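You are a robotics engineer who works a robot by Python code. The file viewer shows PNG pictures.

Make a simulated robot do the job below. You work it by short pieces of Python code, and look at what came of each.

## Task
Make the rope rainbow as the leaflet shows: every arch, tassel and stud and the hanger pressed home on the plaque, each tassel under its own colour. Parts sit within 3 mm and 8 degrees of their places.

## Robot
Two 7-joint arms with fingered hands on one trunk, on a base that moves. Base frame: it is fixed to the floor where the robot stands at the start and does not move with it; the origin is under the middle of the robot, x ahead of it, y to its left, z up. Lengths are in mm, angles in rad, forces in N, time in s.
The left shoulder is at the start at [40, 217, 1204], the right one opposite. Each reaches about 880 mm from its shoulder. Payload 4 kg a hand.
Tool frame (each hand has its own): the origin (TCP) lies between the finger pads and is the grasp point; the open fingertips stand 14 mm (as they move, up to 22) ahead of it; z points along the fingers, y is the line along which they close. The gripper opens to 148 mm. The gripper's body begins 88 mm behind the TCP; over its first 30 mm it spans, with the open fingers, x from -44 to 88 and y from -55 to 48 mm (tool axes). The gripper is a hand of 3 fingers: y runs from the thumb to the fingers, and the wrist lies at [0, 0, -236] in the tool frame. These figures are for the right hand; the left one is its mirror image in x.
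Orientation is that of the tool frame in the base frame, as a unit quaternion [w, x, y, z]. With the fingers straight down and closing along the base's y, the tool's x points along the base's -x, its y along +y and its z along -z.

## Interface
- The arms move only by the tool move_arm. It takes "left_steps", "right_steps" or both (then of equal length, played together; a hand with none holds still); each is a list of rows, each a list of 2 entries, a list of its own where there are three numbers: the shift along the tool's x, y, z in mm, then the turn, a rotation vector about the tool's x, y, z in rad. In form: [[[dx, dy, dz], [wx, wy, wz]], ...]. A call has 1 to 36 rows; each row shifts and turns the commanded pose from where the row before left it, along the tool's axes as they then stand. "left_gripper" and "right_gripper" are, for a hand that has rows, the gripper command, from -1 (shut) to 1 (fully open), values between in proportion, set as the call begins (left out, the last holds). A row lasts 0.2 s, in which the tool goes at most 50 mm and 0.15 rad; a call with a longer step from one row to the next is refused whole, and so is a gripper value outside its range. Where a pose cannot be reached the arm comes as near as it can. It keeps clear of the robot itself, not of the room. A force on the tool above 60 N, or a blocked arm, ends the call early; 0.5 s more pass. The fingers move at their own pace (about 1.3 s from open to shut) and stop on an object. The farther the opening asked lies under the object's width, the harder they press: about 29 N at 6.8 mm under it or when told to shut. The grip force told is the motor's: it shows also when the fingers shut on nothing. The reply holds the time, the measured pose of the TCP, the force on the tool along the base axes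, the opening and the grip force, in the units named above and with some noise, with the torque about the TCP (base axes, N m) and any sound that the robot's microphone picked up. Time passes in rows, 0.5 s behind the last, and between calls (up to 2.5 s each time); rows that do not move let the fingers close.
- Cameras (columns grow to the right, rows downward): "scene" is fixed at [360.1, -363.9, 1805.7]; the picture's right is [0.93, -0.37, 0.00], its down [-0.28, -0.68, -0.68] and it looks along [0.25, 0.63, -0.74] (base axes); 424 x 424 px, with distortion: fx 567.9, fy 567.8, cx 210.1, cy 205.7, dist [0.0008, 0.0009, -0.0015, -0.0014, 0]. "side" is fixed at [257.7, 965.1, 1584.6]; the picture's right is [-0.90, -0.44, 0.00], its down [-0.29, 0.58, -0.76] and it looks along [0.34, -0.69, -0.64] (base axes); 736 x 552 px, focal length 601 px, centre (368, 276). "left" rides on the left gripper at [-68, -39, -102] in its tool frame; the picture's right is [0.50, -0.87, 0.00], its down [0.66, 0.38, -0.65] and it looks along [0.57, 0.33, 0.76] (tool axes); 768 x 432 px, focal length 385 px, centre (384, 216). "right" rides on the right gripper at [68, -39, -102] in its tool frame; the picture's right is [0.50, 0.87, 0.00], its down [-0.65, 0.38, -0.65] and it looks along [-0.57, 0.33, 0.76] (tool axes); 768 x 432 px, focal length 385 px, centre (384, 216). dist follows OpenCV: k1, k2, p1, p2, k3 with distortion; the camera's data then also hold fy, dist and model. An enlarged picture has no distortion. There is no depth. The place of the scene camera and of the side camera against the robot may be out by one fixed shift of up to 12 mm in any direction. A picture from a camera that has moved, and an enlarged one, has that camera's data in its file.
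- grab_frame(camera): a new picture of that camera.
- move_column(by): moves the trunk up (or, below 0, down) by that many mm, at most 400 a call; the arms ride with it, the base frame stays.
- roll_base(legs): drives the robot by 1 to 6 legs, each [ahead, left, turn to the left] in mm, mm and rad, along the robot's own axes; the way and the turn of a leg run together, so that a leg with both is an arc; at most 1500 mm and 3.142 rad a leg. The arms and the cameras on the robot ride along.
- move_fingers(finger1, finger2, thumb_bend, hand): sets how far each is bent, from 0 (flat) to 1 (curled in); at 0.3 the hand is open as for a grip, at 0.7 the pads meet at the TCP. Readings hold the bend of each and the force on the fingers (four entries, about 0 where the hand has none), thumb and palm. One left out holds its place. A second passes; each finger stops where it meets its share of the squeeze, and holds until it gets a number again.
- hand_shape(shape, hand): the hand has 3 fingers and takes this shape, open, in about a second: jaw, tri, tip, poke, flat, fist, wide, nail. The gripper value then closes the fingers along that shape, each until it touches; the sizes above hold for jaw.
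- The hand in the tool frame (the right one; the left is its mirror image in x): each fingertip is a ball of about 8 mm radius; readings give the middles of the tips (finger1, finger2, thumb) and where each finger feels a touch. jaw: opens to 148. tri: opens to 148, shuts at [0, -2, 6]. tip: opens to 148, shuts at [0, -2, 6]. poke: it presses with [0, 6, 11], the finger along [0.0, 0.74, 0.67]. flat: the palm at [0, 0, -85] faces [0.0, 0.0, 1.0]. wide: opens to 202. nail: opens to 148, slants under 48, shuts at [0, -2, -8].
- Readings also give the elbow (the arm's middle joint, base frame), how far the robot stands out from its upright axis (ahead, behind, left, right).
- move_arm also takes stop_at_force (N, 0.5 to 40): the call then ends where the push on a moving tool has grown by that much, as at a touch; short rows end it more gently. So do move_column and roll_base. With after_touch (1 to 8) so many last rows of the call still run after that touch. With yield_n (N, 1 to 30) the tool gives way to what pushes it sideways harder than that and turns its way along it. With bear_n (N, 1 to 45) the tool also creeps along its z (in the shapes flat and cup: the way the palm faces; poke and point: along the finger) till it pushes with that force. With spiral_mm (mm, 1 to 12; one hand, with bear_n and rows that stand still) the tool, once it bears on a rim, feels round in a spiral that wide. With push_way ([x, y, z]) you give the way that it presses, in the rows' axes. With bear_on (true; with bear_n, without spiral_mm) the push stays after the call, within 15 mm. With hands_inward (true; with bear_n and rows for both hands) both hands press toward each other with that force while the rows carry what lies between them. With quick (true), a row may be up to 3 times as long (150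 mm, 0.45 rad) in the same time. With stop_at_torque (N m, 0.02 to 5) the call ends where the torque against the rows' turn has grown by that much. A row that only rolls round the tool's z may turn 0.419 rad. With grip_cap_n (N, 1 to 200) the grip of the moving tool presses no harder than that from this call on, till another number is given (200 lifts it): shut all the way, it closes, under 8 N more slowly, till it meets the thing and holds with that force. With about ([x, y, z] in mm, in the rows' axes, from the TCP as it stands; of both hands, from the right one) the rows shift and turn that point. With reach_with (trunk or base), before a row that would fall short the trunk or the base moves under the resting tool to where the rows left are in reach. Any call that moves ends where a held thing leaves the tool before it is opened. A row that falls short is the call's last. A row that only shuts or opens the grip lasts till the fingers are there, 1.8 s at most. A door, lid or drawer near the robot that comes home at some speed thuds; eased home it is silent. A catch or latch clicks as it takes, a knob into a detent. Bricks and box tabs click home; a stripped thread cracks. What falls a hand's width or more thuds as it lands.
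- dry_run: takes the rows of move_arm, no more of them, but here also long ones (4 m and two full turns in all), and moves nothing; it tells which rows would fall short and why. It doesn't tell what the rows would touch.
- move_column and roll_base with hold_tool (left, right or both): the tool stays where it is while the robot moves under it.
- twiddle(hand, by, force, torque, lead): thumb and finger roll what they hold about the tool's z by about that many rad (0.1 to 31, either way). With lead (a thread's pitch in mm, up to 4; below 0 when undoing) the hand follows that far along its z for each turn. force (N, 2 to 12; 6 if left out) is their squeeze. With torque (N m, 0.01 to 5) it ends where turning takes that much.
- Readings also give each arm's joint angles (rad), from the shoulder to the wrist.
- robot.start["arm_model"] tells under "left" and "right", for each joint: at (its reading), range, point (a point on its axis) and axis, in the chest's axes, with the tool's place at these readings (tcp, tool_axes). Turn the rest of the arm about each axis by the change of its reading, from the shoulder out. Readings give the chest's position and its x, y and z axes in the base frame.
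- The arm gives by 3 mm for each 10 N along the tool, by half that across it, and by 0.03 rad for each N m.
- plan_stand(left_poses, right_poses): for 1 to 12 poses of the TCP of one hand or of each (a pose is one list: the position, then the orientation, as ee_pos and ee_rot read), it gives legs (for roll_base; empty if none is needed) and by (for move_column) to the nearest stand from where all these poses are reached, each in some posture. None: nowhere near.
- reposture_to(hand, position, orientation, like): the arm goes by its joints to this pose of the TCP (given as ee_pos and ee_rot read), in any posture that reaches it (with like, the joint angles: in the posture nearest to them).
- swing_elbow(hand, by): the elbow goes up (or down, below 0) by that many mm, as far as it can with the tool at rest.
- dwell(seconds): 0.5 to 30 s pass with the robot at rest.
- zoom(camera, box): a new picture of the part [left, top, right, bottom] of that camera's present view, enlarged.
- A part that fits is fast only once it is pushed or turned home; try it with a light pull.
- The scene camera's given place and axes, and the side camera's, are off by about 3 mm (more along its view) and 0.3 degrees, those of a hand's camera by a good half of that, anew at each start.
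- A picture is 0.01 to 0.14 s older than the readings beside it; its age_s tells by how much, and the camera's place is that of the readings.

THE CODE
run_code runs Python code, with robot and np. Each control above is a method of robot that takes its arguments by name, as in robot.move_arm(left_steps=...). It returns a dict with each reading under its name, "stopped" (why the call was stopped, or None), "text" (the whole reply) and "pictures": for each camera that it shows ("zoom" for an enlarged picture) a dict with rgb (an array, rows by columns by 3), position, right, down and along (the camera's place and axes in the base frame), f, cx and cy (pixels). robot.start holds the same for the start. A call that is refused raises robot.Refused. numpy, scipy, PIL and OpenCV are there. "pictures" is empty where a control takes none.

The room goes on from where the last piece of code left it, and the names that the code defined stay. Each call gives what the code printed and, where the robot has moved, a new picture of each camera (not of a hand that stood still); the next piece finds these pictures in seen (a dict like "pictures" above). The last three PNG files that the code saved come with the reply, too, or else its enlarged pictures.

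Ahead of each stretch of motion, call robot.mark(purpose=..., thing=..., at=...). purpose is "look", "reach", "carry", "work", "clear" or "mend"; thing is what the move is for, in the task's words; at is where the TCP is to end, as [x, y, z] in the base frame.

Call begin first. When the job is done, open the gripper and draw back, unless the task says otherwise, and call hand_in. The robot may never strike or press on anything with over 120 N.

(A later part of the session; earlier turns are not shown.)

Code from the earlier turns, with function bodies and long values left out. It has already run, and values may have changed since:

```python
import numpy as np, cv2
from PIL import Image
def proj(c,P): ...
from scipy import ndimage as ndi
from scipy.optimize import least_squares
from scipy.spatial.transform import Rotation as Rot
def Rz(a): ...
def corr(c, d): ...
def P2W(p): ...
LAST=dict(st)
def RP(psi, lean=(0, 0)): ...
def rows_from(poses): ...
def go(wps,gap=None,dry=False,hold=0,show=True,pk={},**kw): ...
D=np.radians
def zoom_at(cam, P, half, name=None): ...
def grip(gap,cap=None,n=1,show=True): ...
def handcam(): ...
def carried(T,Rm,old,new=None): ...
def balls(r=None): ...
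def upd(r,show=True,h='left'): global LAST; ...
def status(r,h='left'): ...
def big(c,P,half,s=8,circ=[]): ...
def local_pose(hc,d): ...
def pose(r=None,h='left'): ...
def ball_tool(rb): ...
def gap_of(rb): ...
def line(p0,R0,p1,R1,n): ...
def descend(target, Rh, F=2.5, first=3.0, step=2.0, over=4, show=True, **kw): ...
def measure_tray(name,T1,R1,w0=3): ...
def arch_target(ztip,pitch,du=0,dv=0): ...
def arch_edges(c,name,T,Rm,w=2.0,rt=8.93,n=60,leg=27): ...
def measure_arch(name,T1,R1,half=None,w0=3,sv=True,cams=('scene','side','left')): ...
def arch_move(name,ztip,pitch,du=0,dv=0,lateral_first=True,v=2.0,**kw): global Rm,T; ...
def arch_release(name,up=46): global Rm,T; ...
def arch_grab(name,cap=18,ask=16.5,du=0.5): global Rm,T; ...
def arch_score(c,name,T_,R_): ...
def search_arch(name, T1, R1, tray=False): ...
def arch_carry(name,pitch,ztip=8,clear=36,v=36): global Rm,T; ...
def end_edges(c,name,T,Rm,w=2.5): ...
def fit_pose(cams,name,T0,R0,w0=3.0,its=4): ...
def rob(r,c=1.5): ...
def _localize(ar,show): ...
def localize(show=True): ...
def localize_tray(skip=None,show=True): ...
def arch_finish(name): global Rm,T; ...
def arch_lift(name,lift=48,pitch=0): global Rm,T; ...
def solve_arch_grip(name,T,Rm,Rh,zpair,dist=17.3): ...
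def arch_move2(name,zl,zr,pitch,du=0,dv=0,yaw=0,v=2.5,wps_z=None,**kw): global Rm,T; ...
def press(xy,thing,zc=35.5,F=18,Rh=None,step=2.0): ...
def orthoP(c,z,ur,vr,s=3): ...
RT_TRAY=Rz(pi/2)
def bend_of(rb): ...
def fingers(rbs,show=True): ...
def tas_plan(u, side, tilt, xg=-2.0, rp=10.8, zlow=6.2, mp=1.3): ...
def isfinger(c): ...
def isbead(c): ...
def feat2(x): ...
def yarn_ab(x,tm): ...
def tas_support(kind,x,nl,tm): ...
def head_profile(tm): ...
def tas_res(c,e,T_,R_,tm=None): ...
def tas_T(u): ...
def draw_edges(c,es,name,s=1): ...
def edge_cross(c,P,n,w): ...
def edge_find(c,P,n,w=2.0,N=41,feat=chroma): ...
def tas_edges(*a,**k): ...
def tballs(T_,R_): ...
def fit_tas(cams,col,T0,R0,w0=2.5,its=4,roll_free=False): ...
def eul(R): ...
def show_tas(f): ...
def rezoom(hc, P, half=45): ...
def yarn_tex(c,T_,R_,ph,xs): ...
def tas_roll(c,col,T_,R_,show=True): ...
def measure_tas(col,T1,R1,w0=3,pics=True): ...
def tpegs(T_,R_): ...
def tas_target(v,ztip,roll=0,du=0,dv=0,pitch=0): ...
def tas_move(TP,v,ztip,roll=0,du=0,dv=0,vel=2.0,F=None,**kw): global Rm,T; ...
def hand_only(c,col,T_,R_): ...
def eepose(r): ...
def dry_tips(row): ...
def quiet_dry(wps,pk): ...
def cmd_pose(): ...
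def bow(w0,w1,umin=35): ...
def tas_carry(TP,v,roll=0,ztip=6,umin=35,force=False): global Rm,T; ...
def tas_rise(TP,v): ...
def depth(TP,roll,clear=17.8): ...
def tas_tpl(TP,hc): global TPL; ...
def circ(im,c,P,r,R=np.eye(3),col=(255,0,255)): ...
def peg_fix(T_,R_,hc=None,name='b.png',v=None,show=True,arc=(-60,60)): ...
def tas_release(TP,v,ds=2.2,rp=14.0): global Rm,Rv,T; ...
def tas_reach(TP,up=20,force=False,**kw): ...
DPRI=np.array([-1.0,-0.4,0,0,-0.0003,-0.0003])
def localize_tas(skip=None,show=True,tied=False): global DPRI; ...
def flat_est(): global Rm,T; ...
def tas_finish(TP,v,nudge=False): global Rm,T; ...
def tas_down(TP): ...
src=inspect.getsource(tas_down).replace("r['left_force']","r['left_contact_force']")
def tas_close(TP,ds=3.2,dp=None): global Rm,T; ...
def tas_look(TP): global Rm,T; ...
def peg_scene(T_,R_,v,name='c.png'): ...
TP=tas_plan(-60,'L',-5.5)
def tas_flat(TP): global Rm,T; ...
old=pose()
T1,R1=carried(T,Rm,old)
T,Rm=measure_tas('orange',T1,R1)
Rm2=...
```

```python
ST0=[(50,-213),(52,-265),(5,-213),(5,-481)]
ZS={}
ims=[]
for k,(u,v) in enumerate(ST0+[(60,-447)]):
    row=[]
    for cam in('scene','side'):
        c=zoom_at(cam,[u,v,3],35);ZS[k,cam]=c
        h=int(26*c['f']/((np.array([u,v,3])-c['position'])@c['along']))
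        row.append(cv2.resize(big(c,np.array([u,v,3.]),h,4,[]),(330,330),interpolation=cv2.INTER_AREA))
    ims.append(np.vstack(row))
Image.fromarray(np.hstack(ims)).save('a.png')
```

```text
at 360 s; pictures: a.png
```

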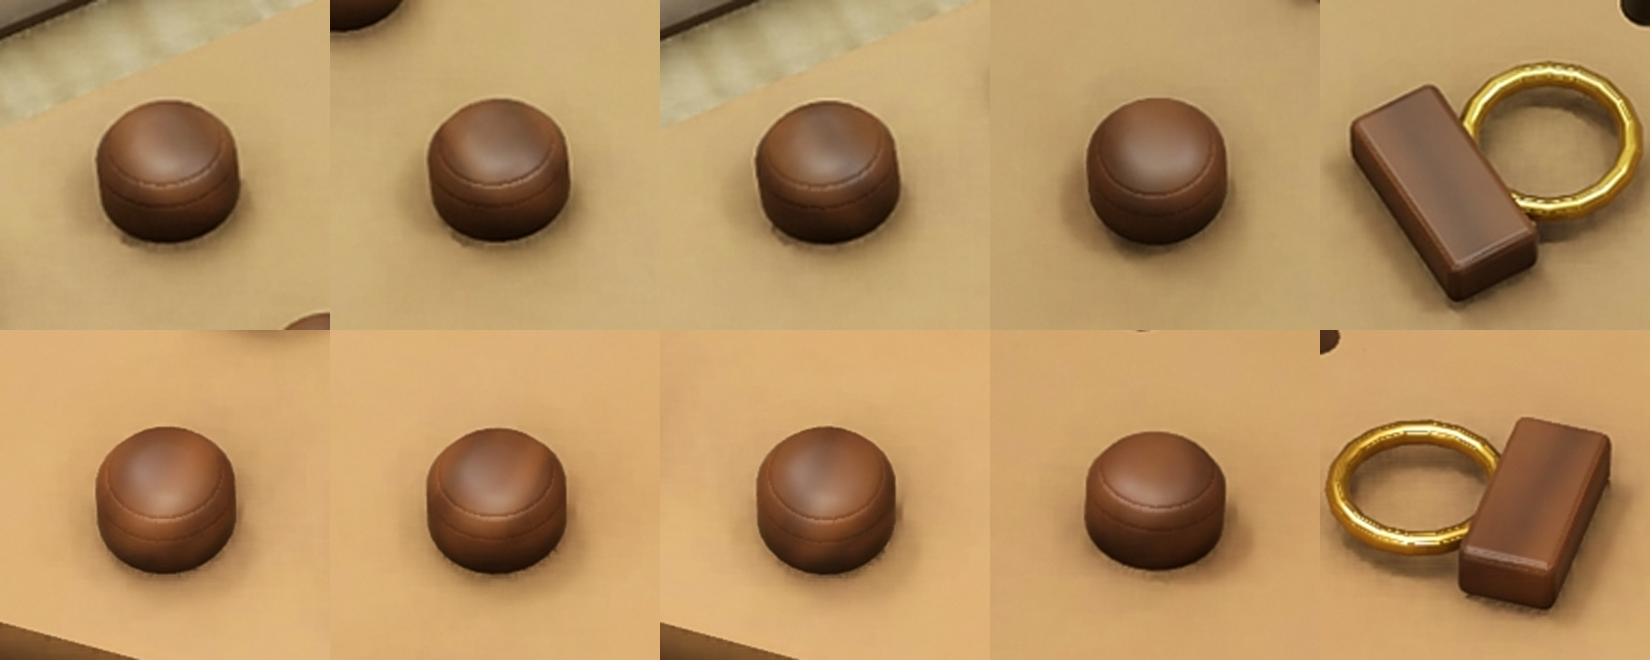

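```python
exec(src.replace('end+[0,0,1.0]','end+[0,0,1.1]'))
TP=tas_plan(180,'R',-5.5)
if tas_reach(TP):
    if tas_down(TP): tas_close(TP,ds=3.2);tas_flat(TP)
```

```text
t=365.7 p=[ 170.54 -536.1    37.28] psi=-179.92 z=[-0.098, 0.006] F=[-0.4 -0.6 -0.1] gap=16.0 grip=0.0 ff=[0.0, 0.0, 0.1] q=[1.3, 0.4, -1.4, 1.2, -2.4, 2.0, 0.6]
[[-7.2, 4.2, 6.2], [8.1, 3.5, 5.8], [-0.1, -28.0, 5.5]] [0.7, 0.69, 0.6]
  loc 87 [-0.6  1.   0.5] [-0.8 -0.7  0.5] p [ 169.53 -536.87   37.58]
  err [ 0.2   1.63 -0.93] [[9.7, 17.3, 23.7, 29.3, 54.0], [-11.3, 16.5, 23.9, 29.1, 55.4], [-0.2, -19.8, 20.7, 28.6, 46.3]]
T [ 179.91 -536.85    4.46] rpy [ 0.    0.47 90.19] [[40, 19, 10, 15], [44, 3, 7, 1]] sd [0.2 0.3 0.5] [0.9 0.3] 0.32
t=369.6 p=[ 169.72 -540.05   19.24] psi=179.99 z=[-0.095, -0.004] F=[-0.1 -0.4 -0.3] gap=18.3 grip=0.0 ff=[0.0, 0.1, 0.0] q=[1.3, 0.4, -1.4, 1.2, -2.4, 1.9, 0.6]
   >> stopped in row 11 (left hand): the force on the tool changed by as much as was asked; the commanded pose now lies on the row's line, as far along as the tool got
  loc 85 [-0.7  0.4  0.5] [-0.1 -0.8  0.3] p [ 168.84 -540.12   19.17]
[[7.3, 17.3, 5.0, 18.0, 16.2], [-13.7, 18.2, 5.6, 19.0, 17.1], [-3.8, -18.8, 2.4, 19.0, 7.3]] None
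t=370.8 p=[ 169.94 -539.82   18.37] psi=179.99 z=[-0.094, -0.006] F=[ 1.4 -0.1  1.4] gap=13.4 grip=7.2 ff=[3.7, 3.2, 8.3] q=[1.3, 0.4, -1.4, 1.2, -2.4, 1.9, 0.6]
[[-7.7, 4.8, 7.4], [6.9, 5.2, 5.3], [0.1, -22.4, 7.0]] [0.69, 0.69, 0.63] [[-5.8, -0.9, 7.0], [6.8, 0.6, 7.0], [0.4, -17.6, 7.1]]
  loc 0 [-0.6  1.   0.5] [-0.8 -0.7  0.5] p [ 168.85 -540.48   18.77]
  roll change -4.0 ncc 0.96
T [ 177.48 -537.44    6.33] rpy [-4.   -0.54 89.89] [[43, 8, 15, 13], [33, 3, 0, 7]] sd [0.1 0.2 0.2] [0.5 0.3] 0.42
[[7.4, 15.9, 3.2, 16.2, 11.3], [-12.8, 15.9, 5.6, 16.9, 19.5], [-3.2, -15.9, -1.5, 16.0, -5.5]]
  roll change -3.5 ncc 0.95
[ 177.   -538.38    4.85] [-3.5   0.   89.93] [[8.4, 15.4, 4.6, 16.0, 16.5], [-11.9, 15.4, 6.8, 16.8, 23.9], [-2.3, -16.5, 0.0, 16.5, 0.1]]
at 371 s; pictures: scene, left, side, c.png, a.png, b.png
```

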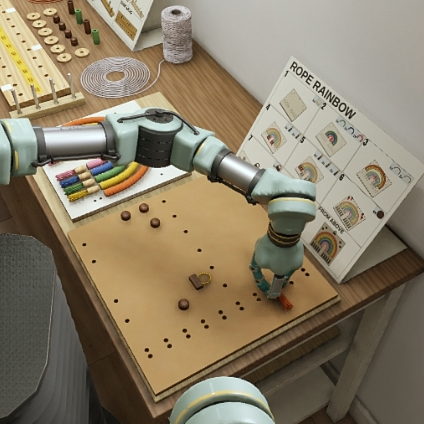

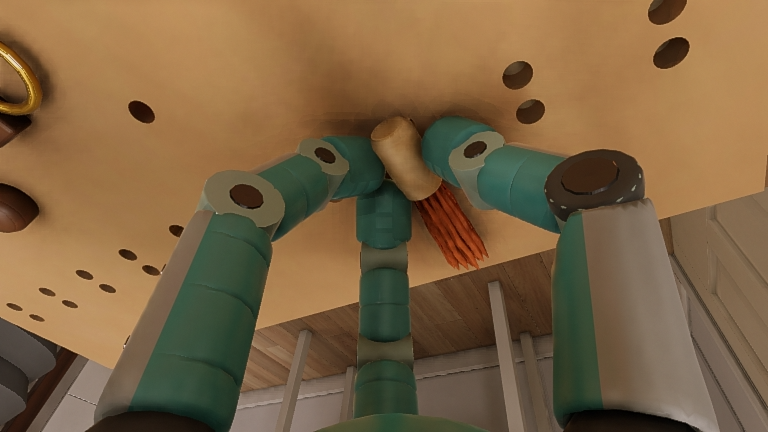

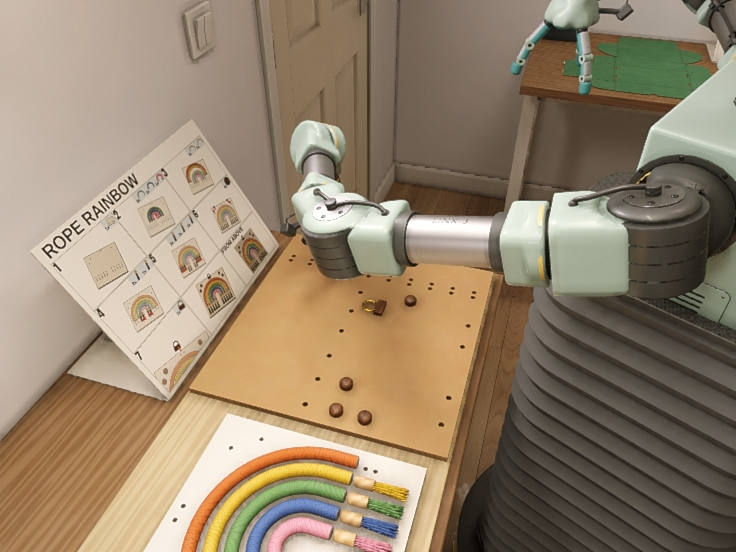

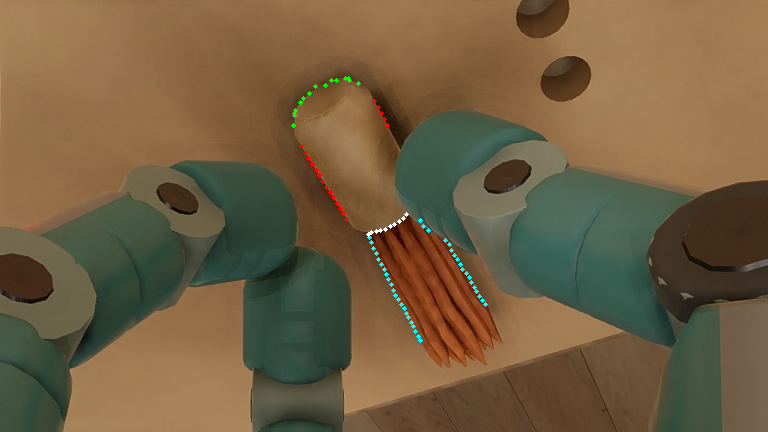

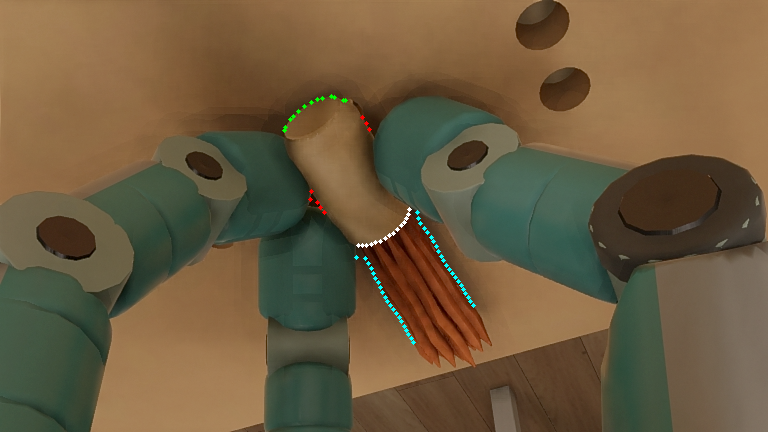

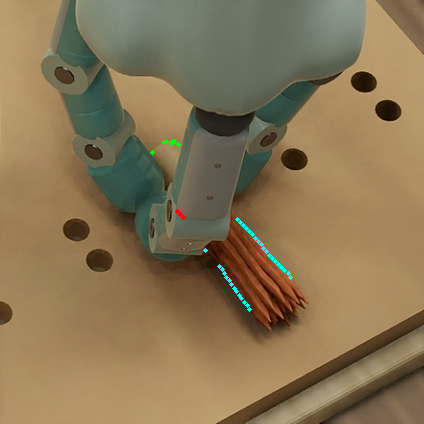

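```python
T=T+[0.25,0.45,0.7]
tas_carry(TP,-134,roll=5,ztip=6)
if pose()[0][1]>-200: Rm2,s=peg_fix(T,Rm,v=-134);print(balls())
```

```text
cmd-loc [ 1.11  0.79 -0.41] target [ -30.96 -129.15   37.56]
t=376.5 p=[ -30.13 -129.46   38.89] psi=90.01 z=[-0.004, 0.24] F=[ 0.5 -0.2 -0.2] gap=13.3 grip=7.5 ff=[4.2, 3.6, 6.7] q=[1.4, 1.6, -1.9, 2.4, -2.5, 1.9, -0.8]
  loc 0 85 [1.5 0.3 0.6] [-0.3  0.6 -0.2] p [ -31.5  -130.43   38.39]
  roll change 0.0 ncc 0.82
T [ -29.13 -136.82   22.69] rpy [4.94 1.44 0.72] [[42, 5, 14, 14], [42, 5, 12, 0]] sd [0.3 0.3 0.5] [1.5 0.9] 0.55
  vs expected [-0.19  0.03 -1.43] [0.01 1.57 0.73] 
  pegs [[-23.2, -135.3, 5.3], [-37.2, -135.4, 5.7]] grip [[8.2, 15.7, 5.5, 16.6, 19.3], [-12.2, 16.0, 7.2, 17.5, 24.2], [-2.5, -17.1, 0.4, 17.1, 1.3]]
  peg: px -1 2 droll 0.2 left dy 1.5 score 7.0 rpy [5.17 1.44 0.72] pegs [[-23.2, -135.2, 5.3], [-37.2, -135.4, 5.7]]
[[ -21.02 -121.56   29.35]
 [ -41.32 -121.71   31.57]
 [ -31.45 -153.94   21.72]]
at 377 s; pictures: scene, left, side, a.png, b.png
```

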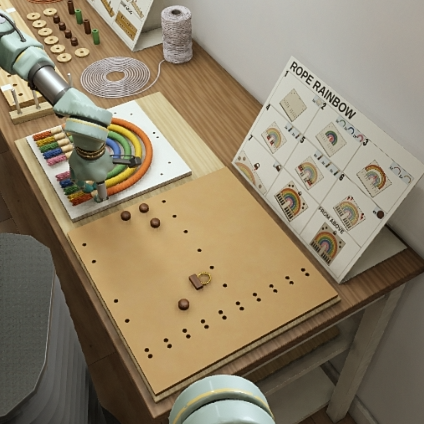

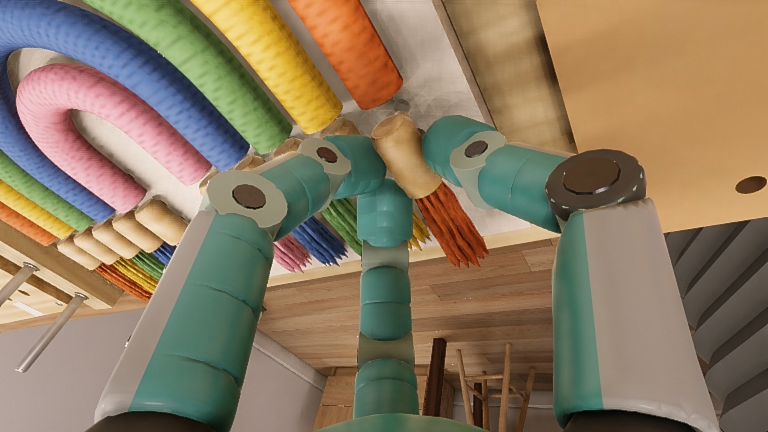

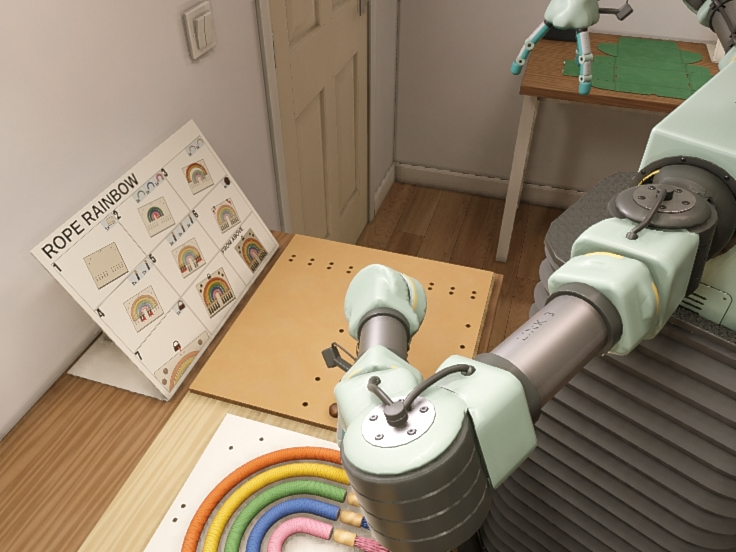

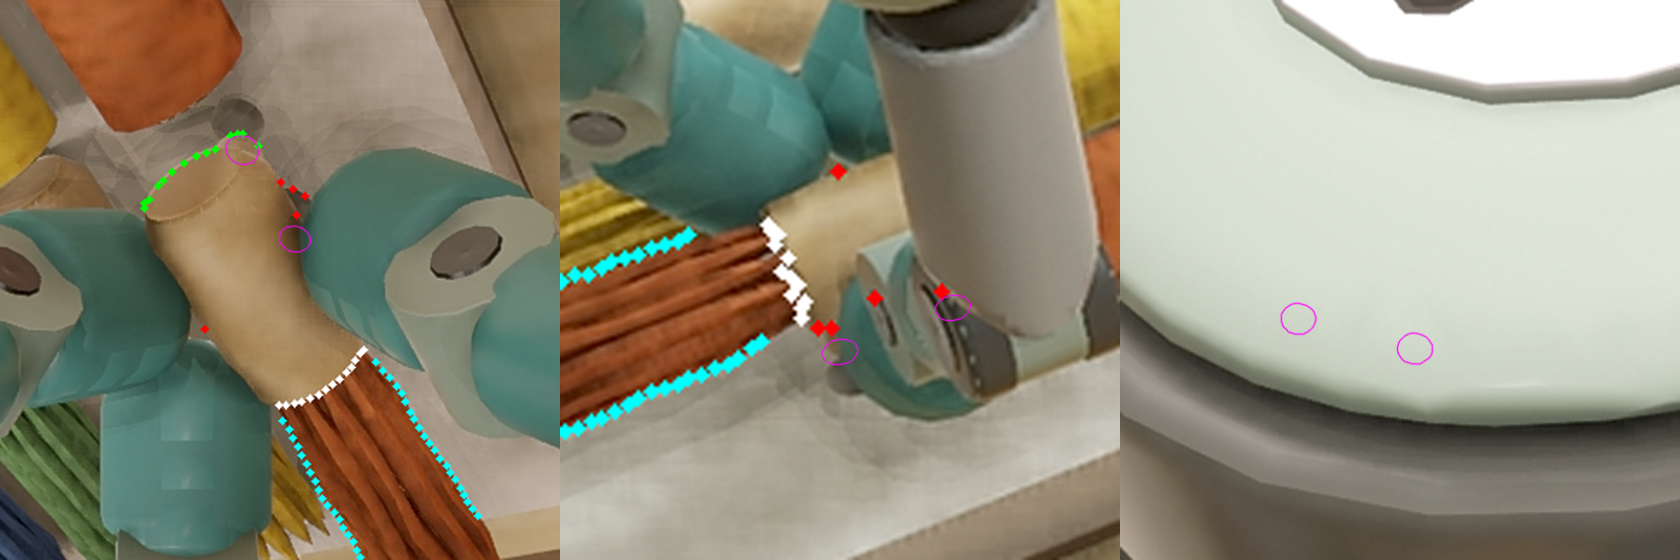

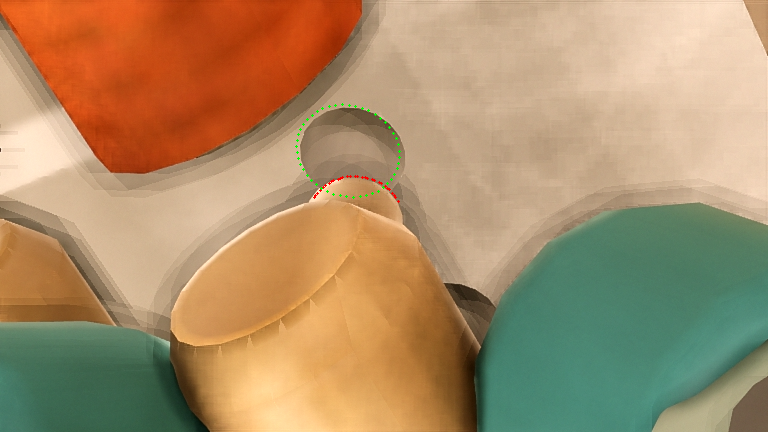

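```python
T=T+np.array([0.3,-0.2,0.6]);Rm=Rot.from_euler('ZYX',[D(0.4),D(0.6),D(5.17)]).as_matrix();print(tpegs(T,Rm))
tas_move(TP,-134,-4.6,roll=4.6,du=-0.3,dv=-0.05,F=3,vel=2.0);print(balls())
if tpegs(T,Rm)[:,2].max()<-3.0 and not LAST['stopped']:
    tas_release(TP,-134,ds=2.0,rp=13.6)
    if T[2]<10 and abs(T[1]+134)<1.8: tas_finish(TP,-134)
else: Rm2,s=peg_fix(T,Rm,v=-134);peg_scene(T,Rm2,-134)
```

```text
[[ -22.63 -135.42    5.99]
 [ -36.63 -135.51    6.14]]
move [  0.02   1.75 -10.74] [-0.57 -0.6  -0.4 ]
t=378.0 p=[ -31.59 -128.17   28.54] psi=89.78 z=[0.007, 0.232] F=[-0.2  0.5  0.4] gap=13.2 grip=7.6 ff=[5.1, 3.7, 6.8] q=[1.4, 1.6, -1.9, 2.4, -2.6, 1.8, -0.8]
  loc 0 57 [ 0.3 -0.1 -0.2] [-0.  0.  0.] p [ -31.55 -128.58   28.51]
  roll change 0.0 ncc 0.81
T [ -29.34 -134.69   12.44] rpy [4.71 0.92 0.66] [[42, 5, 14, 14], [42, 5, 13, 0]] sd [0.3 0.3 0.5] [1.5 0.8] 0.37
  vs expected [-0.57  0.59 -0.98] [0.01 0.86 0.67] 
  pegs [[-23.2, -133.2, -4.9], [-37.2, -133.4, -4.7]] grip [[8.5, 15.3, 5.9, 16.4, 21.2], [-11.9, 15.7, 7.6, 17.4, 25.9], [-2.3, -17.5, 1.0, 17.5, 3.1]]
[[ -20.89 -119.84   19.46]
 [ -41.22 -119.83   21.48]
 [ -31.48 -152.2    11.99]]
t=379.4 p=[ -31.35 -128.17   28.62] psi=89.78 z=[0.007, 0.232] F=[-0.  -0.7  1. ] gap=19.2 grip=1.1 ff=[1.7, 0.0, 0.0] q=[1.4, 1.6, -1.9, 2.4, -2.6, 1.8, -0.8]
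[[-8.1, 4.0, 8.0], [6.6, 4.6, 7.1], [-0.1, -29.5, 7.6]]
  loc 0 62 [ 0.3 -0.3 -0.1] [ 0.  -0.1  0. ] p [ -31.24 -128.54   28.47]
  roll change -1.0 ncc 0.86
T [ -28.83 -134.17    7.33] rpy [ 1.34  1.4  -0.45] [[43, 21, 15, 15], [44, 12, 14, 0]] sd [0.2 0.2 0.4] [1.2 0.7] 0.47
  vs expected [ 0.09  0.17 -2.99] [-1.02  0.93 -0.77] 
  pegs [[-22.8, -133.8, -10.1], [-36.8, -133.7, -9.8]] grip [[8.3, 14.1, 11.2, 18.0, 38.5], [-12.2, 14.4, 11.6, 18.5, 38.8], [-2.2, -23.7, 3.2, 23.9, 7.8]]
t=381.1 p=[ -31.17 -130.15   41.6 ] psi=90.08 z=[-0.001, -0.002] F=[-0.4  0.1 -0.9] gap=18.6 grip=0.0 ff=[0.1, 0.1, 0.0] q=[1.5, 1.8, -1.8, 2.4, -2.3, 1.6, -1.0]
  loc 0 119 [-0.3  0.3  0. ] [-0.1 -0.4 -0.2] p [ -31.18 -129.71   41.77]
  roll change 1.0 ncc 0.91
T [ -28.64 -134.49    7.78] rpy [ 1.    0.41 -1.01] [[37, 20, 15, 15], [44, 11, 13, 2], [0, 8, 0, 0]] sd [0.2 0.1 0.2] [0.7 0.4] 0.51
  vs expected [-0.14 -0.49 -0.42] [ 1.    0.41 -1.01] 
  pegs [[-22.4, -134.3, -9.6], [-36.4, -134.0, -9.5]] grip [[9.6, 13.5, 24.6, 28.1, 61.2], [-16.2, 12.5, 24.2, 27.2, 62.6], [-1.5, -25.2, 25.0, 35.5, 44.7]]
t=383.5 p=[ -29.14 -132.37   34.7 ] psi=90.02 z=[-0.003, 0.002] F=[-0.5  0.2  3.4] gap=0.0 grip=14.6 ff=[0.0, 0.1, 0.0] q=[1.5, 1.7, -1.9, 2.4, -2.3, 1.5, -0.9]
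   >> heard: snap
   >> stopped in row 10 (left hand): the force on the tool changed by as much as was asked; the commanded pose now lies on the row's line, as far along as the tool got
SNAP True
at 384 s; pictures: scene, left, side, a.png
```

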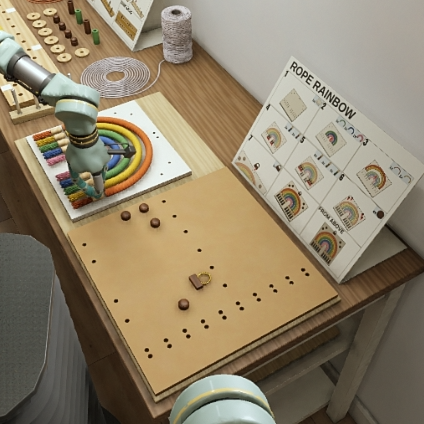

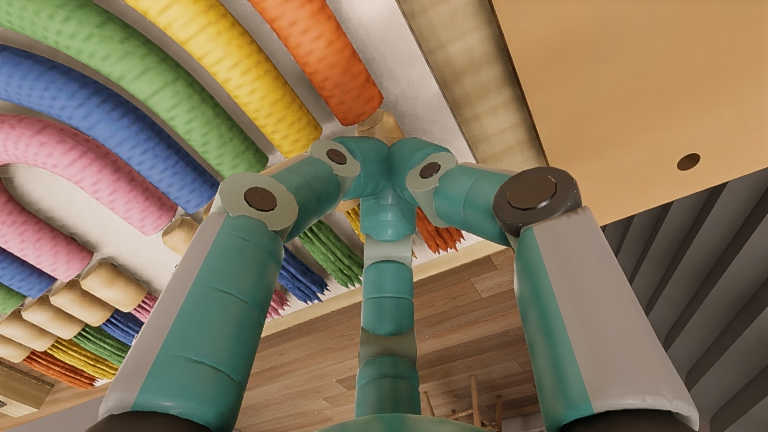

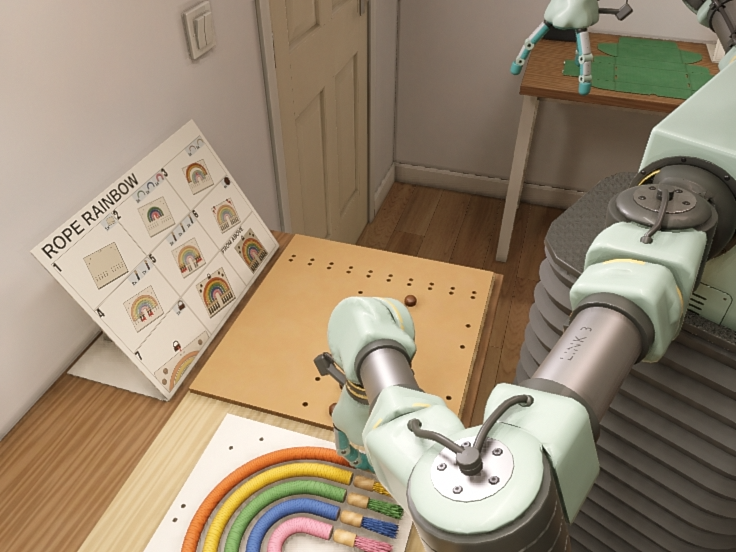

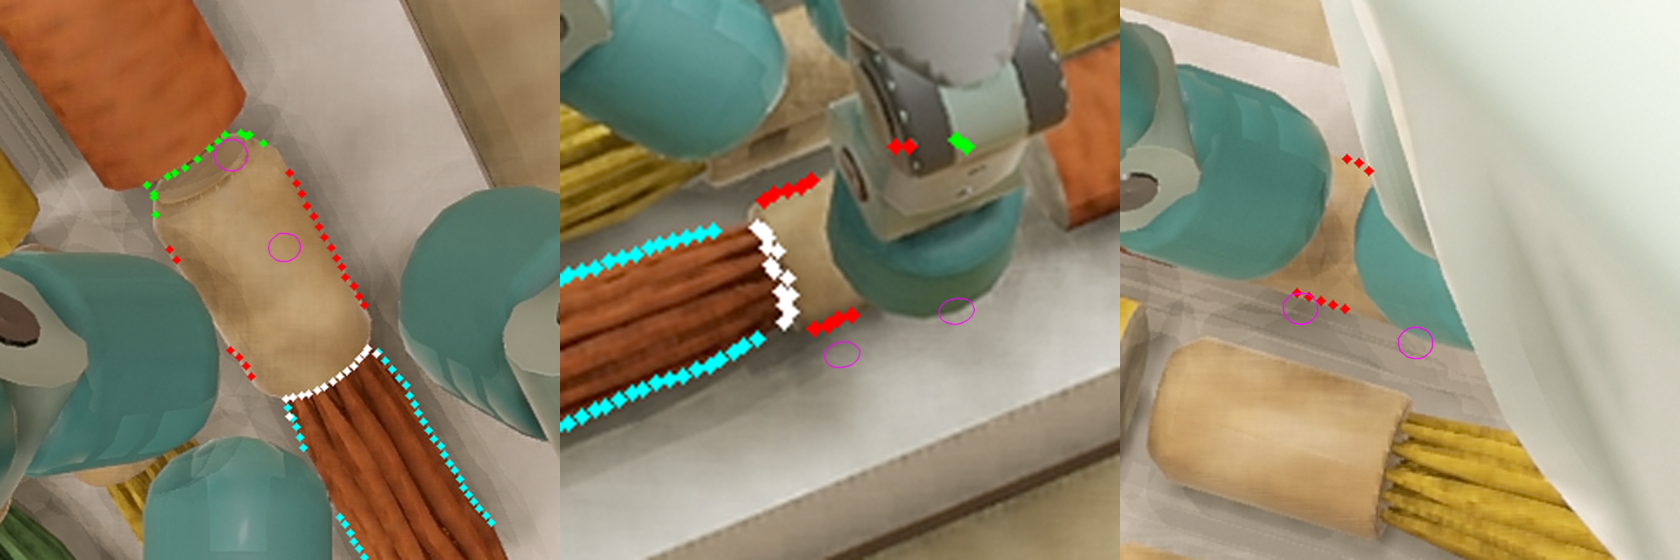

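```python
def radial_edges(c,P,rmin,rmax,n=72,feat=None):
    u0=np.array(proj(c,P));s=c['f']/((np.asarray(P)-c['position'])@c['along'])
    g=c['rgb'].astype(float)[...,1];g=ndi.gaussian_filter(g,max(0.6,s*0.08));out=[]
    for a in np.linspace(0,2*np.pi,n,endpoint=False):
        d=np.array([np.cos(a),np.sin(a)]);rr=np.arange(rmin*s,rmax*s,0.25);pr=ndi.map_coordinates(g,(u0+np.outer(rr,d))[:,::-1].T,order=1)
        gr=np.gradient(pr);k=int(np.argmax(gr));out.append([*(u0+rr[k]*d),gr[k]*4*s])
    return np.array(out)
def sup_res(c,e,T_,prof,R_=np.eye(3)):
    # residual (mm) of silhouette points against a convex body of revolution
    o=c['position'];v=c['along']+np.outer((e[:,0]-c['cx'])/c['f'],c['right'])+np.outer((e[:,1]-c['cy'])/c['f'],c['down']);v/=np.linalg.norm(v,axis=1,keepdims=True)
    C=T_+R_@[0,0,prof[:,1].mean()];w=C-o;w/=np.linalg.norm(w);e1=np.cross(w,[0,0,1.]);e1/=np.linalg.norm(e1);e2=np.cross(w,e1)
    A=np.linspace(0,2*np.pi,180,endpoint=False);N=np.outer(np.cos(A),e1)+np.outer(np.sin(A),e2)
    nn=N[None]-v[:,None]*(v@N.T)[...,None];nn/=np.linalg.norm(nn,axis=2,keepdims=True);nl=nn@R_
    h=(np.hypot(nl[...,0],nl[...,1])[...,None]*prof[:,0]+nl[...,2][...,None]*prof[:,1]).max(2)
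    return (nn@(o-T_)-h).max(1)
def sprof(x):
    R,hc_,rt,ht,H,rb=x
    return np.array([[R-rb,0],[R,rb],[R,hc_],[rt,ht],[rt*0.55,ht+(H-ht)*0.7],[0,H]])
E={(k,cam):radial_edges(ZS[k,cam],np.r_[ST0[k],3.],7,16) for k in range(4) for cam in('scene','side')}
def rs(x):
    pr=sprof(x[9:]);return np.concatenate([rob(sup_res(ZS[k,cam],e,np.r_[x[2*k:2*k+2],x[8]],pr)/0.15) for (k,cam),e in E.items()]+[(x[9:]-[11,8,9.5,11,14,1])/2])
s=least_squares(rs,np.r_[np.ravel(ST0),-3.3,11,8,9.5,11,14,1]);x=s.x;print(x.round(2),np.median(np.abs(s.fun)))
STP=x[:8].reshape(4,2);STZ=x[8];SPROF=sprof(x[9:]);print(SPROF)
ims=[]
for (k,cam),e in E.items():
    im=ZS[k,cam]['rgb'].copy()
    for a in e: cv2.circle(im,(int(round(a[0])),int(round(a[1]))),0,(0,255,255),-1)
    cc=dict(ZS[k,cam]);cc['rgb']=im;c=cc;P=np.r_[STP[k],3];h=int(17*c['f']/((P-c['position'])@c['along']))
    ims.append(cv2.resize(big(cc,P,h,4,[(np.r_[STP[k],STZ+z_],r_,(255,0,255)) for r_,z_ in SPROF[[0,2,3]]]),(400,400),interpolation=cv2.INTER_AREA))
Image.fromarray(np.vstack([np.hstack(ims[0::2]),np.hstack(ims[1::2])])).save('a.png')
```

```text
[  50.09 -213.1    52.06 -265.02    5.04 -213.09    5.08 -481.08   -3.92   10.87    9.77    9.15   12.51   14.      1.48] 0.3564397947298413
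[[ 9.4   0.  ]
 [10.87  1.48]
 [10.87  9.77]
 [ 9.15 12.51]
 [ 5.03 13.55]
 [ 0.   14.  ]]
at 384 s; pictures: a.png
```

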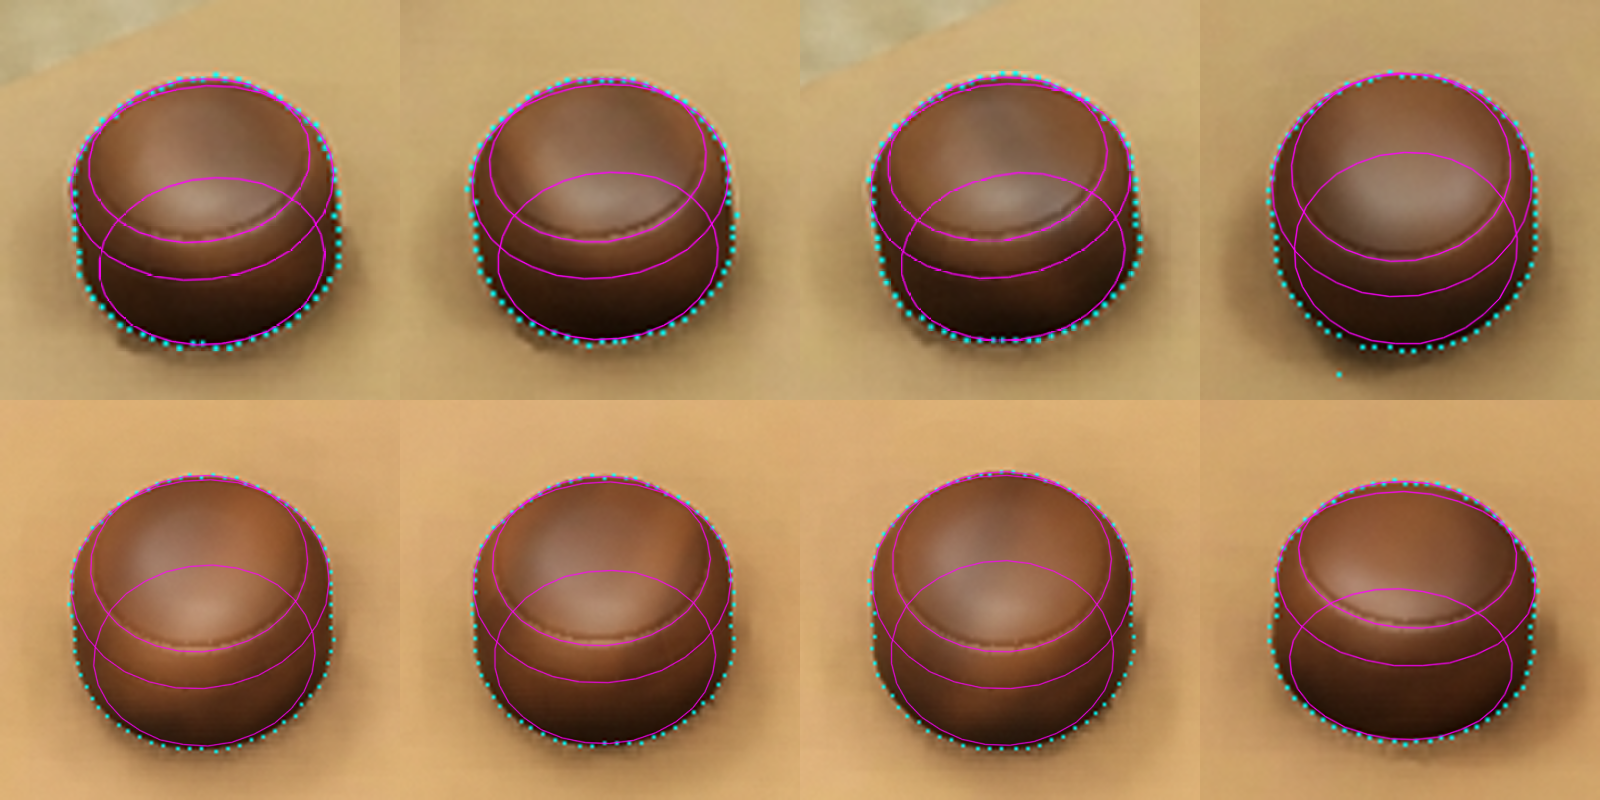

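```python
STZ=-3.5;SPROF=np.array([[9.4,-0.4],[10.9,1.1],[10.9,9.35],[9.15,12.1],[5.0,13.1],[0,13.6]])
def stud_edges(c,T_,R_,w,n=72):
    t=np.linspace(0,2*np.pi,120,endpoint=False);P=np.concatenate([np.stack([r*np.cos(t),np.sin(t)*r,0*t+z],1) for r,z in SPROF])@R_.T+T_
    uv=proj(c,P);s=c['f']/((T_-c['position'])@c['along']);rgb=c['rgb'].astype(float);H,W=rgb.shape[:2]
    g=ndi.gaussian_filter(rgb,(max(0.6,s*0.07),)*2+(0,));out=[];hull=cv2.convexHull(uv.astype(np.float32))[:,0].astype(float)
    L=np.r_[0,np.cumsum(np.linalg.norm(np.diff(np.r_[hull,hull[:1]],axis=0),axis=1))];hh=np.r_[hull,hull[:1]]
    at=lambda l:np.array([np.interp(l%L[-1],L,hh[:,i]) for i in(0,1)]);cen=hull.mean(0)
    for l in np.linspace(0,L[-1],n,endpoint=False):
        q=at(l);d=at(l+s)-at(l-s);d=np.array([d[1],-d[0]])/np.linalg.norm(d);d*=np.sign(d@(q-cen))
        rr=np.arange(-(w+0.9)*s,(w+0.9)*s,0.25);pts=q+np.outer(rr,d)
        if pts.min()<1 or pts[:,0].max()>W-2 or pts[:,1].max()>H-2: continue
        pr=np.stack([ndi.map_coordinates(g[...,i],pts[:,::-1].T,order=1) for i in range(3)],1)
        gr=np.gradient(np.log(pr[:,1]+12));m=int(0.8*s*4);gr[:m]=0;gr[-m:]=0;k=int(np.argmax(gr));a,b=pr[k-m],pr[min(k+m,len(pr)-1)]
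        if b[1]<1.35*a[1]+8 or a[0]<1.15*a[1] or b[0]<0.99*b[1]: continue
        out.append([*pts[k],gr[k]])
    return np.array(out).reshape(-1,3)
def fit_stud(cams,T0,R0,w0=2.5,sd=(3,3,2),st=0.03,pic='a.png'):
    x=np.zeros(5);po=lambda x:(T0+x[:3],Rot.from_rotvec([x[3],x[4],0]).as_matrix()@R0)
    for it in range(3):
        eds=[(c,stud_edges(c,*po(x),w0 if it==0 else 1.0)) for c in cams];eds=[e for e in eds if len(e[1])>5]
        s=least_squares(lambda x:np.concatenate([rob(sup_res(c,e,po(x)[0],SPROF,po(x)[1])/0.25) for c,e in eds]+[x/np.array([*sd,st,st])]),x,x_scale=[1,1,1,.02,.02]);x=s.x
    T_,R_=po(x);sdv=np.sqrt(np.diag(np.linalg.inv(s.jac.T@s.jac)))*2
    print('  stud',T_,'tilt',np.degrees(R_[:2,2]),[len(e) for c,e in eds],'sd',sdv[:3].round(1),np.degrees(sdv[3:]).round(1),'med',round(np.median(np.abs(s.fun)),2),'tip',speg(T_,R_))
    if pic:
        ims=[]
        for c,e in eds:
            im=c['rgb'].copy()
            for a in e: cv2.circle(im,(int(round(a[0])),int(round(a[1]))),0 if c['f']/((T_-c['position'])@c['along'])<5 else 1,(0,255,255),-1)
            cc=dict(c);cc['rgb']=im;h=int(27*c['f']/((T_-c['position'])@c['along']))
            ims.append(cv2.resize(big(cc,T_+[0,0,1],h,4,[(T_+R_@[0,0,12.1],9.15,(255,0,255)),(speg(T_,R_),2.0,(255,0,255))]),(560,560),interpolation=cv2.INTER_AREA))
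        Image.fromarray(np.hstack(ims)).save(pic)
    return T_,R_
def speg(T_,R_): return T_+R_@[0,0,-9.3]
RS=RP(D(120));c0=cmd_pose()
JOBS=[(2,(135,134)),(0,(170,108)),(1,(135,-134)),(3,(170,-108))]
wps=[(c0[0]+[0,0,22],c0[1])]
for k,h in JOBS:
    for P in(np.r_[STP[k],15],np.r_[h,18]):
        wps+=[(P+[0,0,35],RS),(P,RS),(P+[0,0,35],RS)]
        rows=rows_from([c0]+[w[:2] for w in wps[-3:-1]]);t=robot.dry_run(left_steps=rows)['text'];print(P,t[:260].replace('\n',' | '))
```

```text
[   5.04 -213.09   15.  ] every row is in reach | left fingertips at the last pose, as now bent (base frame): [[509.0, 483.0, 851.0], [500.0, 476.0, 851.0], [510.0, 473.0, 851.0]]
[135 134  18] every row is in reach | left fingertips at the last pose, as now bent (base frame): [[586.0, 846.0, 854.0], [578.0, 839.0, 854.0], [588.0, 835.0, 854.0]]
[  50.09 -213.1    15.  ] every row is in reach | left fingertips at the last pose, as now bent (base frame): [[553.0, 490.0, 851.0], [545.0, 483.0, 851.0], [555.0, 480.0, 851.0]]
[170 108  18] every row is in reach | left fingertips at the last pose, as now bent (base frame): [[625.0, 825.0, 854.0], [616.0, 818.0, 854.0], [626.0, 815.0, 854.0]]
[  52.06 -265.02   15.  ] every row is in reach | left fingertips at the last pose, as now bent (base frame): [[563.0, 439.0, 851.0], [554.0, 432.0, 851.0], [565.0, 428.0, 851.0]]
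[ 135 -134   18] every row is in reach | left fingertips at the last pose, as now bent (base frame): [[626.0, 581.0, 854.0], [617.0, 574.0, 854.0], [627.0, 570.0, 854.0]]
[   5.08 -481.08   15.  ] every row is in reach | left fingertips at the last pose, as now bent (base frame): [[548.0, 218.0, 850.0], [540.0, 211.0, 850.0], [550.0, 208.0, 850.0]]
[ 170 -108   18] every row is in reach | left fingertips at the last pose, as now bent (base frame): [[656.0, 611.0, 854.0], [648.0, 604.0, 854.0], [658.0, 601.0, 854.0]]
at 384 s; pictures: scene, side
```

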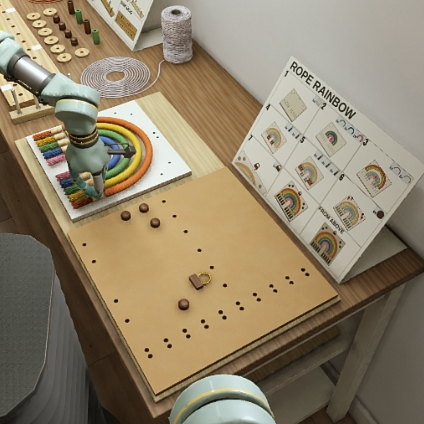

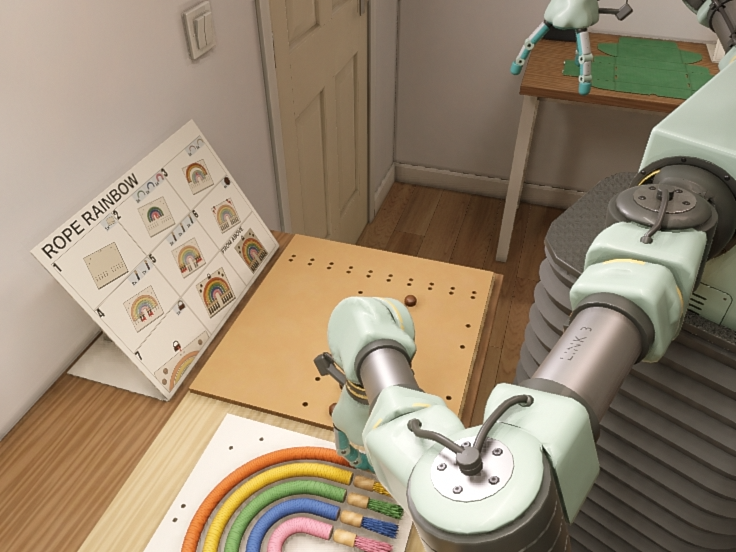

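```python
ST_ON={k:np.r_[STP[k],STZ] for k in range(4)}
def localize_st(skip=None,tied=False,show=True):
    global DPRI
    hc=handcam();d0=DPRI if tied else np.zeros(6);d=d0.copy();sp,sr=(0.3,0.0008) if tied else (0.8,0.0018)
    for it in range(3):
        cc=corr(hc,d);ed={k:stud_edges(cc,T_,np.eye(3),3 if it==0 else 1.2,48) for k,T_ in ST_ON.items() if k!=skip and np.linalg.norm(T_-pose()[0])<120};ed={k:e for k,e in ed.items() if len(e)>8}
        N=sum(len(e) for e in ed.values());we=min(1,np.sqrt(25/max(N,1)))
        d=least_squares(lambda d:np.concatenate([rob(sup_res(corr(hc,d),e,ST_ON[k],SPROF)/0.3)*we for k,e in ed.items()]+[(d-d0)[:3]/sp,(d-d0)[3:]/sr]),d,x_scale=[1,1,1,.005,.005,.005]).x
    local_pose(hc,d)
    if not tied: DPRI=d
    if show: print('  loc',{k:len(e) for k,e in ed.items()},d[:3].round(1),(d[3:]*1000).round(1),'p',pose()[0])
    return corr(hc,d)
def stud_reach(k):
    p,R=cmd_pose();pg=np.r_[STP[k],15.7];dirv=pg-p;dirv[2]=0;dirv/=np.linalg.norm(dirv)
    wps=bow((np.r_[p[:2]+dirv[:2]*5,max(p[2]+18,52)],R),(pg+[0,0,38]-dirv*6,RS),umin=min(35,pg[0]) if k!=3 else 35)+[(pg+[0.7,0,16],RS,14)]
    pk=dict(v=44,acc=11,vend=3,blend=16,start=(p,R))
    if not quiet_dry(wps,pk): return False
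    robot.mark(purpose='reach',thing='stud',at=P2W(pg).tolist())
    r=go(wps,pk=pk,gap=25.0,grip_cap_n=11)
    hc=localize_st();print((balls()-ST_ON[k]).round(1).tolist())
    fit_stud([rezoom(hc,ST_ON[k]+[0,0,5]),zoom_at('scene',ST_ON[k],35),zoom_at('side',ST_ON[k],35)],ST_ON[k],np.eye(3),w0=1.5)
    return not r['stopped']
stud_reach(2)
```

```text
t=385.8 p=[   5.72 -212.83   30.67] psi=120.11 z=[0.001, 0.003] F=[-0.2 -1.3  0.1] gap=26.2 grip=0.1 ff=[0.0, 0.1, 0.0] q=[1.4, 1.5, -1.8, 2.3, -2.3, 1.6, -0.2]
  loc {0: 30, 1: 30, 2: 42} [0.2 0.3 0.5] [-0.2 -0.2  0.1] p [   5.11 -212.99   30.52]
[[13.2, 20.2, 24.7], [-23.6, 1.2, 24.6], [12.4, -21.3, 25.0]]
  stud [   4.99 -213.42   -3.32] tilt [0.62 1.7 ] [48, 57] sd [0.2 0.2 0.2] [1.6 1.9] med 0.49 tip [   4.89 -213.69  -12.61]
at 386 s; pictures: scene, left, side, a.png
```

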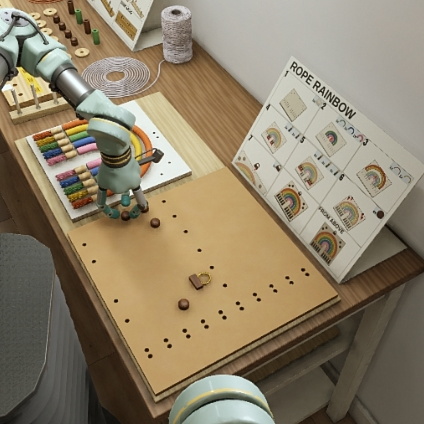

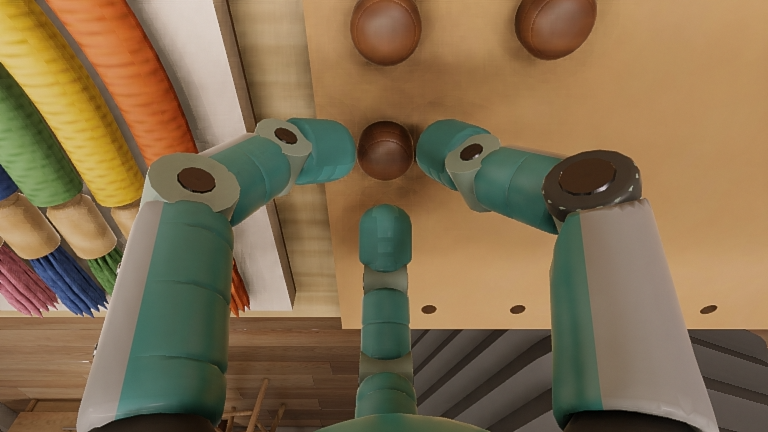

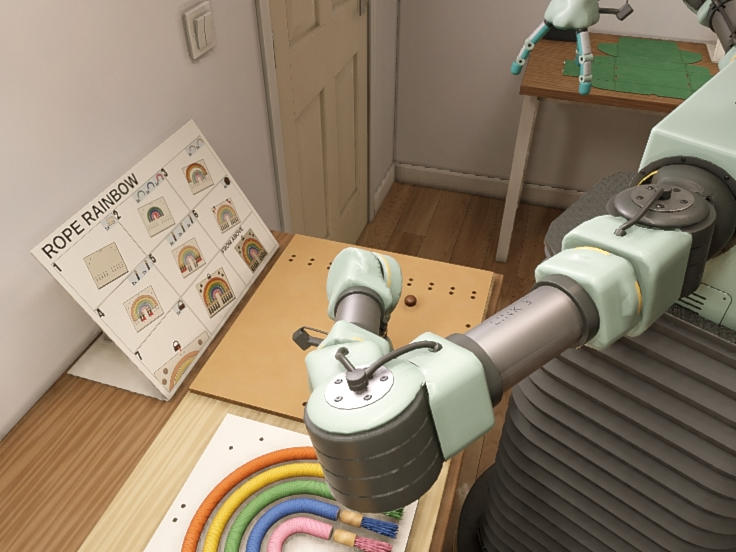

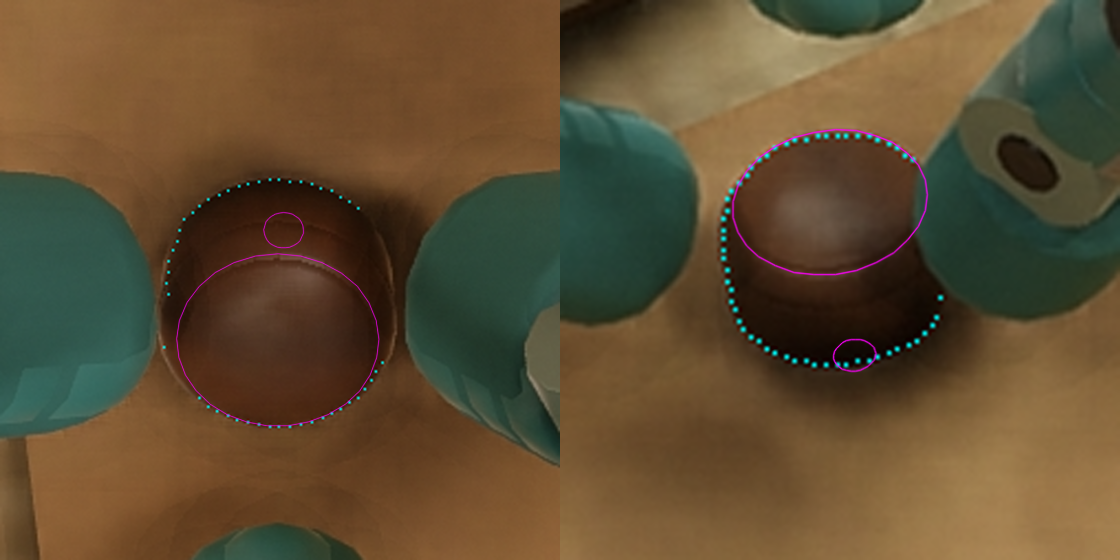

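```python
def stud_grip(k,back=1.0):
    global T,Rm
    p,R=pose();tg=np.r_[STP[k]+p[:2]-balls()[:,:2].mean(0),15.7];tg[:2]=p[:2]+(tg[:2]-p[:2])*0.8
    mid=np.r_[tg[:2],p[2]-4];end=tg-[0,0,4]
    ps=[(p,R)]+line(p,R,mid,RS,max(1,int(np.ceil(np.linalg.norm(mid-p)/3.5))))+line(mid,RS,end,RS,int(np.ceil((mid[2]-end[2])/2.4)))+[(end+[0,0,back],RS)]
    r=upd(robot.move_arm(left_steps=rows_from(ps),stop_at_force=2.5,after_touch=1));localize_st(tied=True);print((balls()-ST_ON[k]).round(1).tolist())
    if not(4.5<balls()[:,2].mean()<7.8): return False
    r=grip(0,cap=11);print(r['left_fingertips'],r.get('left_touch'))
    hc=localize_st(skip=k,tied=True)
    T,Rm=fit_stud([rezoom(hc,ST_ON[k]+[0,0,5]),zoom_at('scene',ST_ON[k],35),zoom_at('side',ST_ON[k],35)],ST_ON[k],np.eye(3),st=0.012,sd=(2,2,0.4));print(((balls()-T)@Rm).round(1).tolist())
    return True
stud_grip(2)
```

```text
t=388.3 p=[   4.61 -213.42   15.15] psi=120.16 z=[-0.001, 0.001] F=[-0.4 -0.1  3.1] gap=25.8 grip=0.0 ff=[0.0, 2.7, 0.0] q=[1.4, 1.4, -1.8, 2.3, -2.3, 1.5, -0.1]
   >> stopped in row 10 (left hand): the force on the tool changed by as much as was asked; the commanded pose now lies on the row's line, as far along as the tool got
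  loc {0: 32, 1: 32, 2: 27} [0.  0.4 0.5] [-0.2 -0.4  0.2] p [   3.98 -213.39   15.07]
[[10.3, 21.3, 10.8], [-24.7, -0.8, 8.3], [11.2, -21.7, 9.5]]
t=389.5 p=[   5.07 -213.34   14.54] psi=120.14 z=[-0.0, 0.001] F=[-0.3 -0.1  2. ] gap=19.7 grip=11.0 ff=[9.1, 9.6, 8.6] q=[1.4, 1.4, -1.8, 2.3, -2.3, 1.5, -0.1]
[[-15.3, 8.6, 4.4], [14.0, 6.9, 5.0], [0.1, -15.9, 4.8]] [[-9.2, 5.7, 6.3], [8.8, 4.4, 5.9], [-1.5, -10.9, 5.3]]
  loc {0: 34, 1: 32} [-0.   0.5  0.4] [-0.3 -0.4  0.1] p [   4.38 -213.28   14.54]
  stud [   5.44 -213.28   -2.89] tilt [-0.13  0.4 ] [17, 18] sd [0.3 0.3 0.3] [1.3 1.4] med 0.47 tip [   5.46 -213.34  -12.19]
[[9.5, 17.9, 9.7], [-19.9, -1.1, 9.0], [8.5, -16.7, 9.0]]
at 390 s; pictures: scene, left, side, a.png
```

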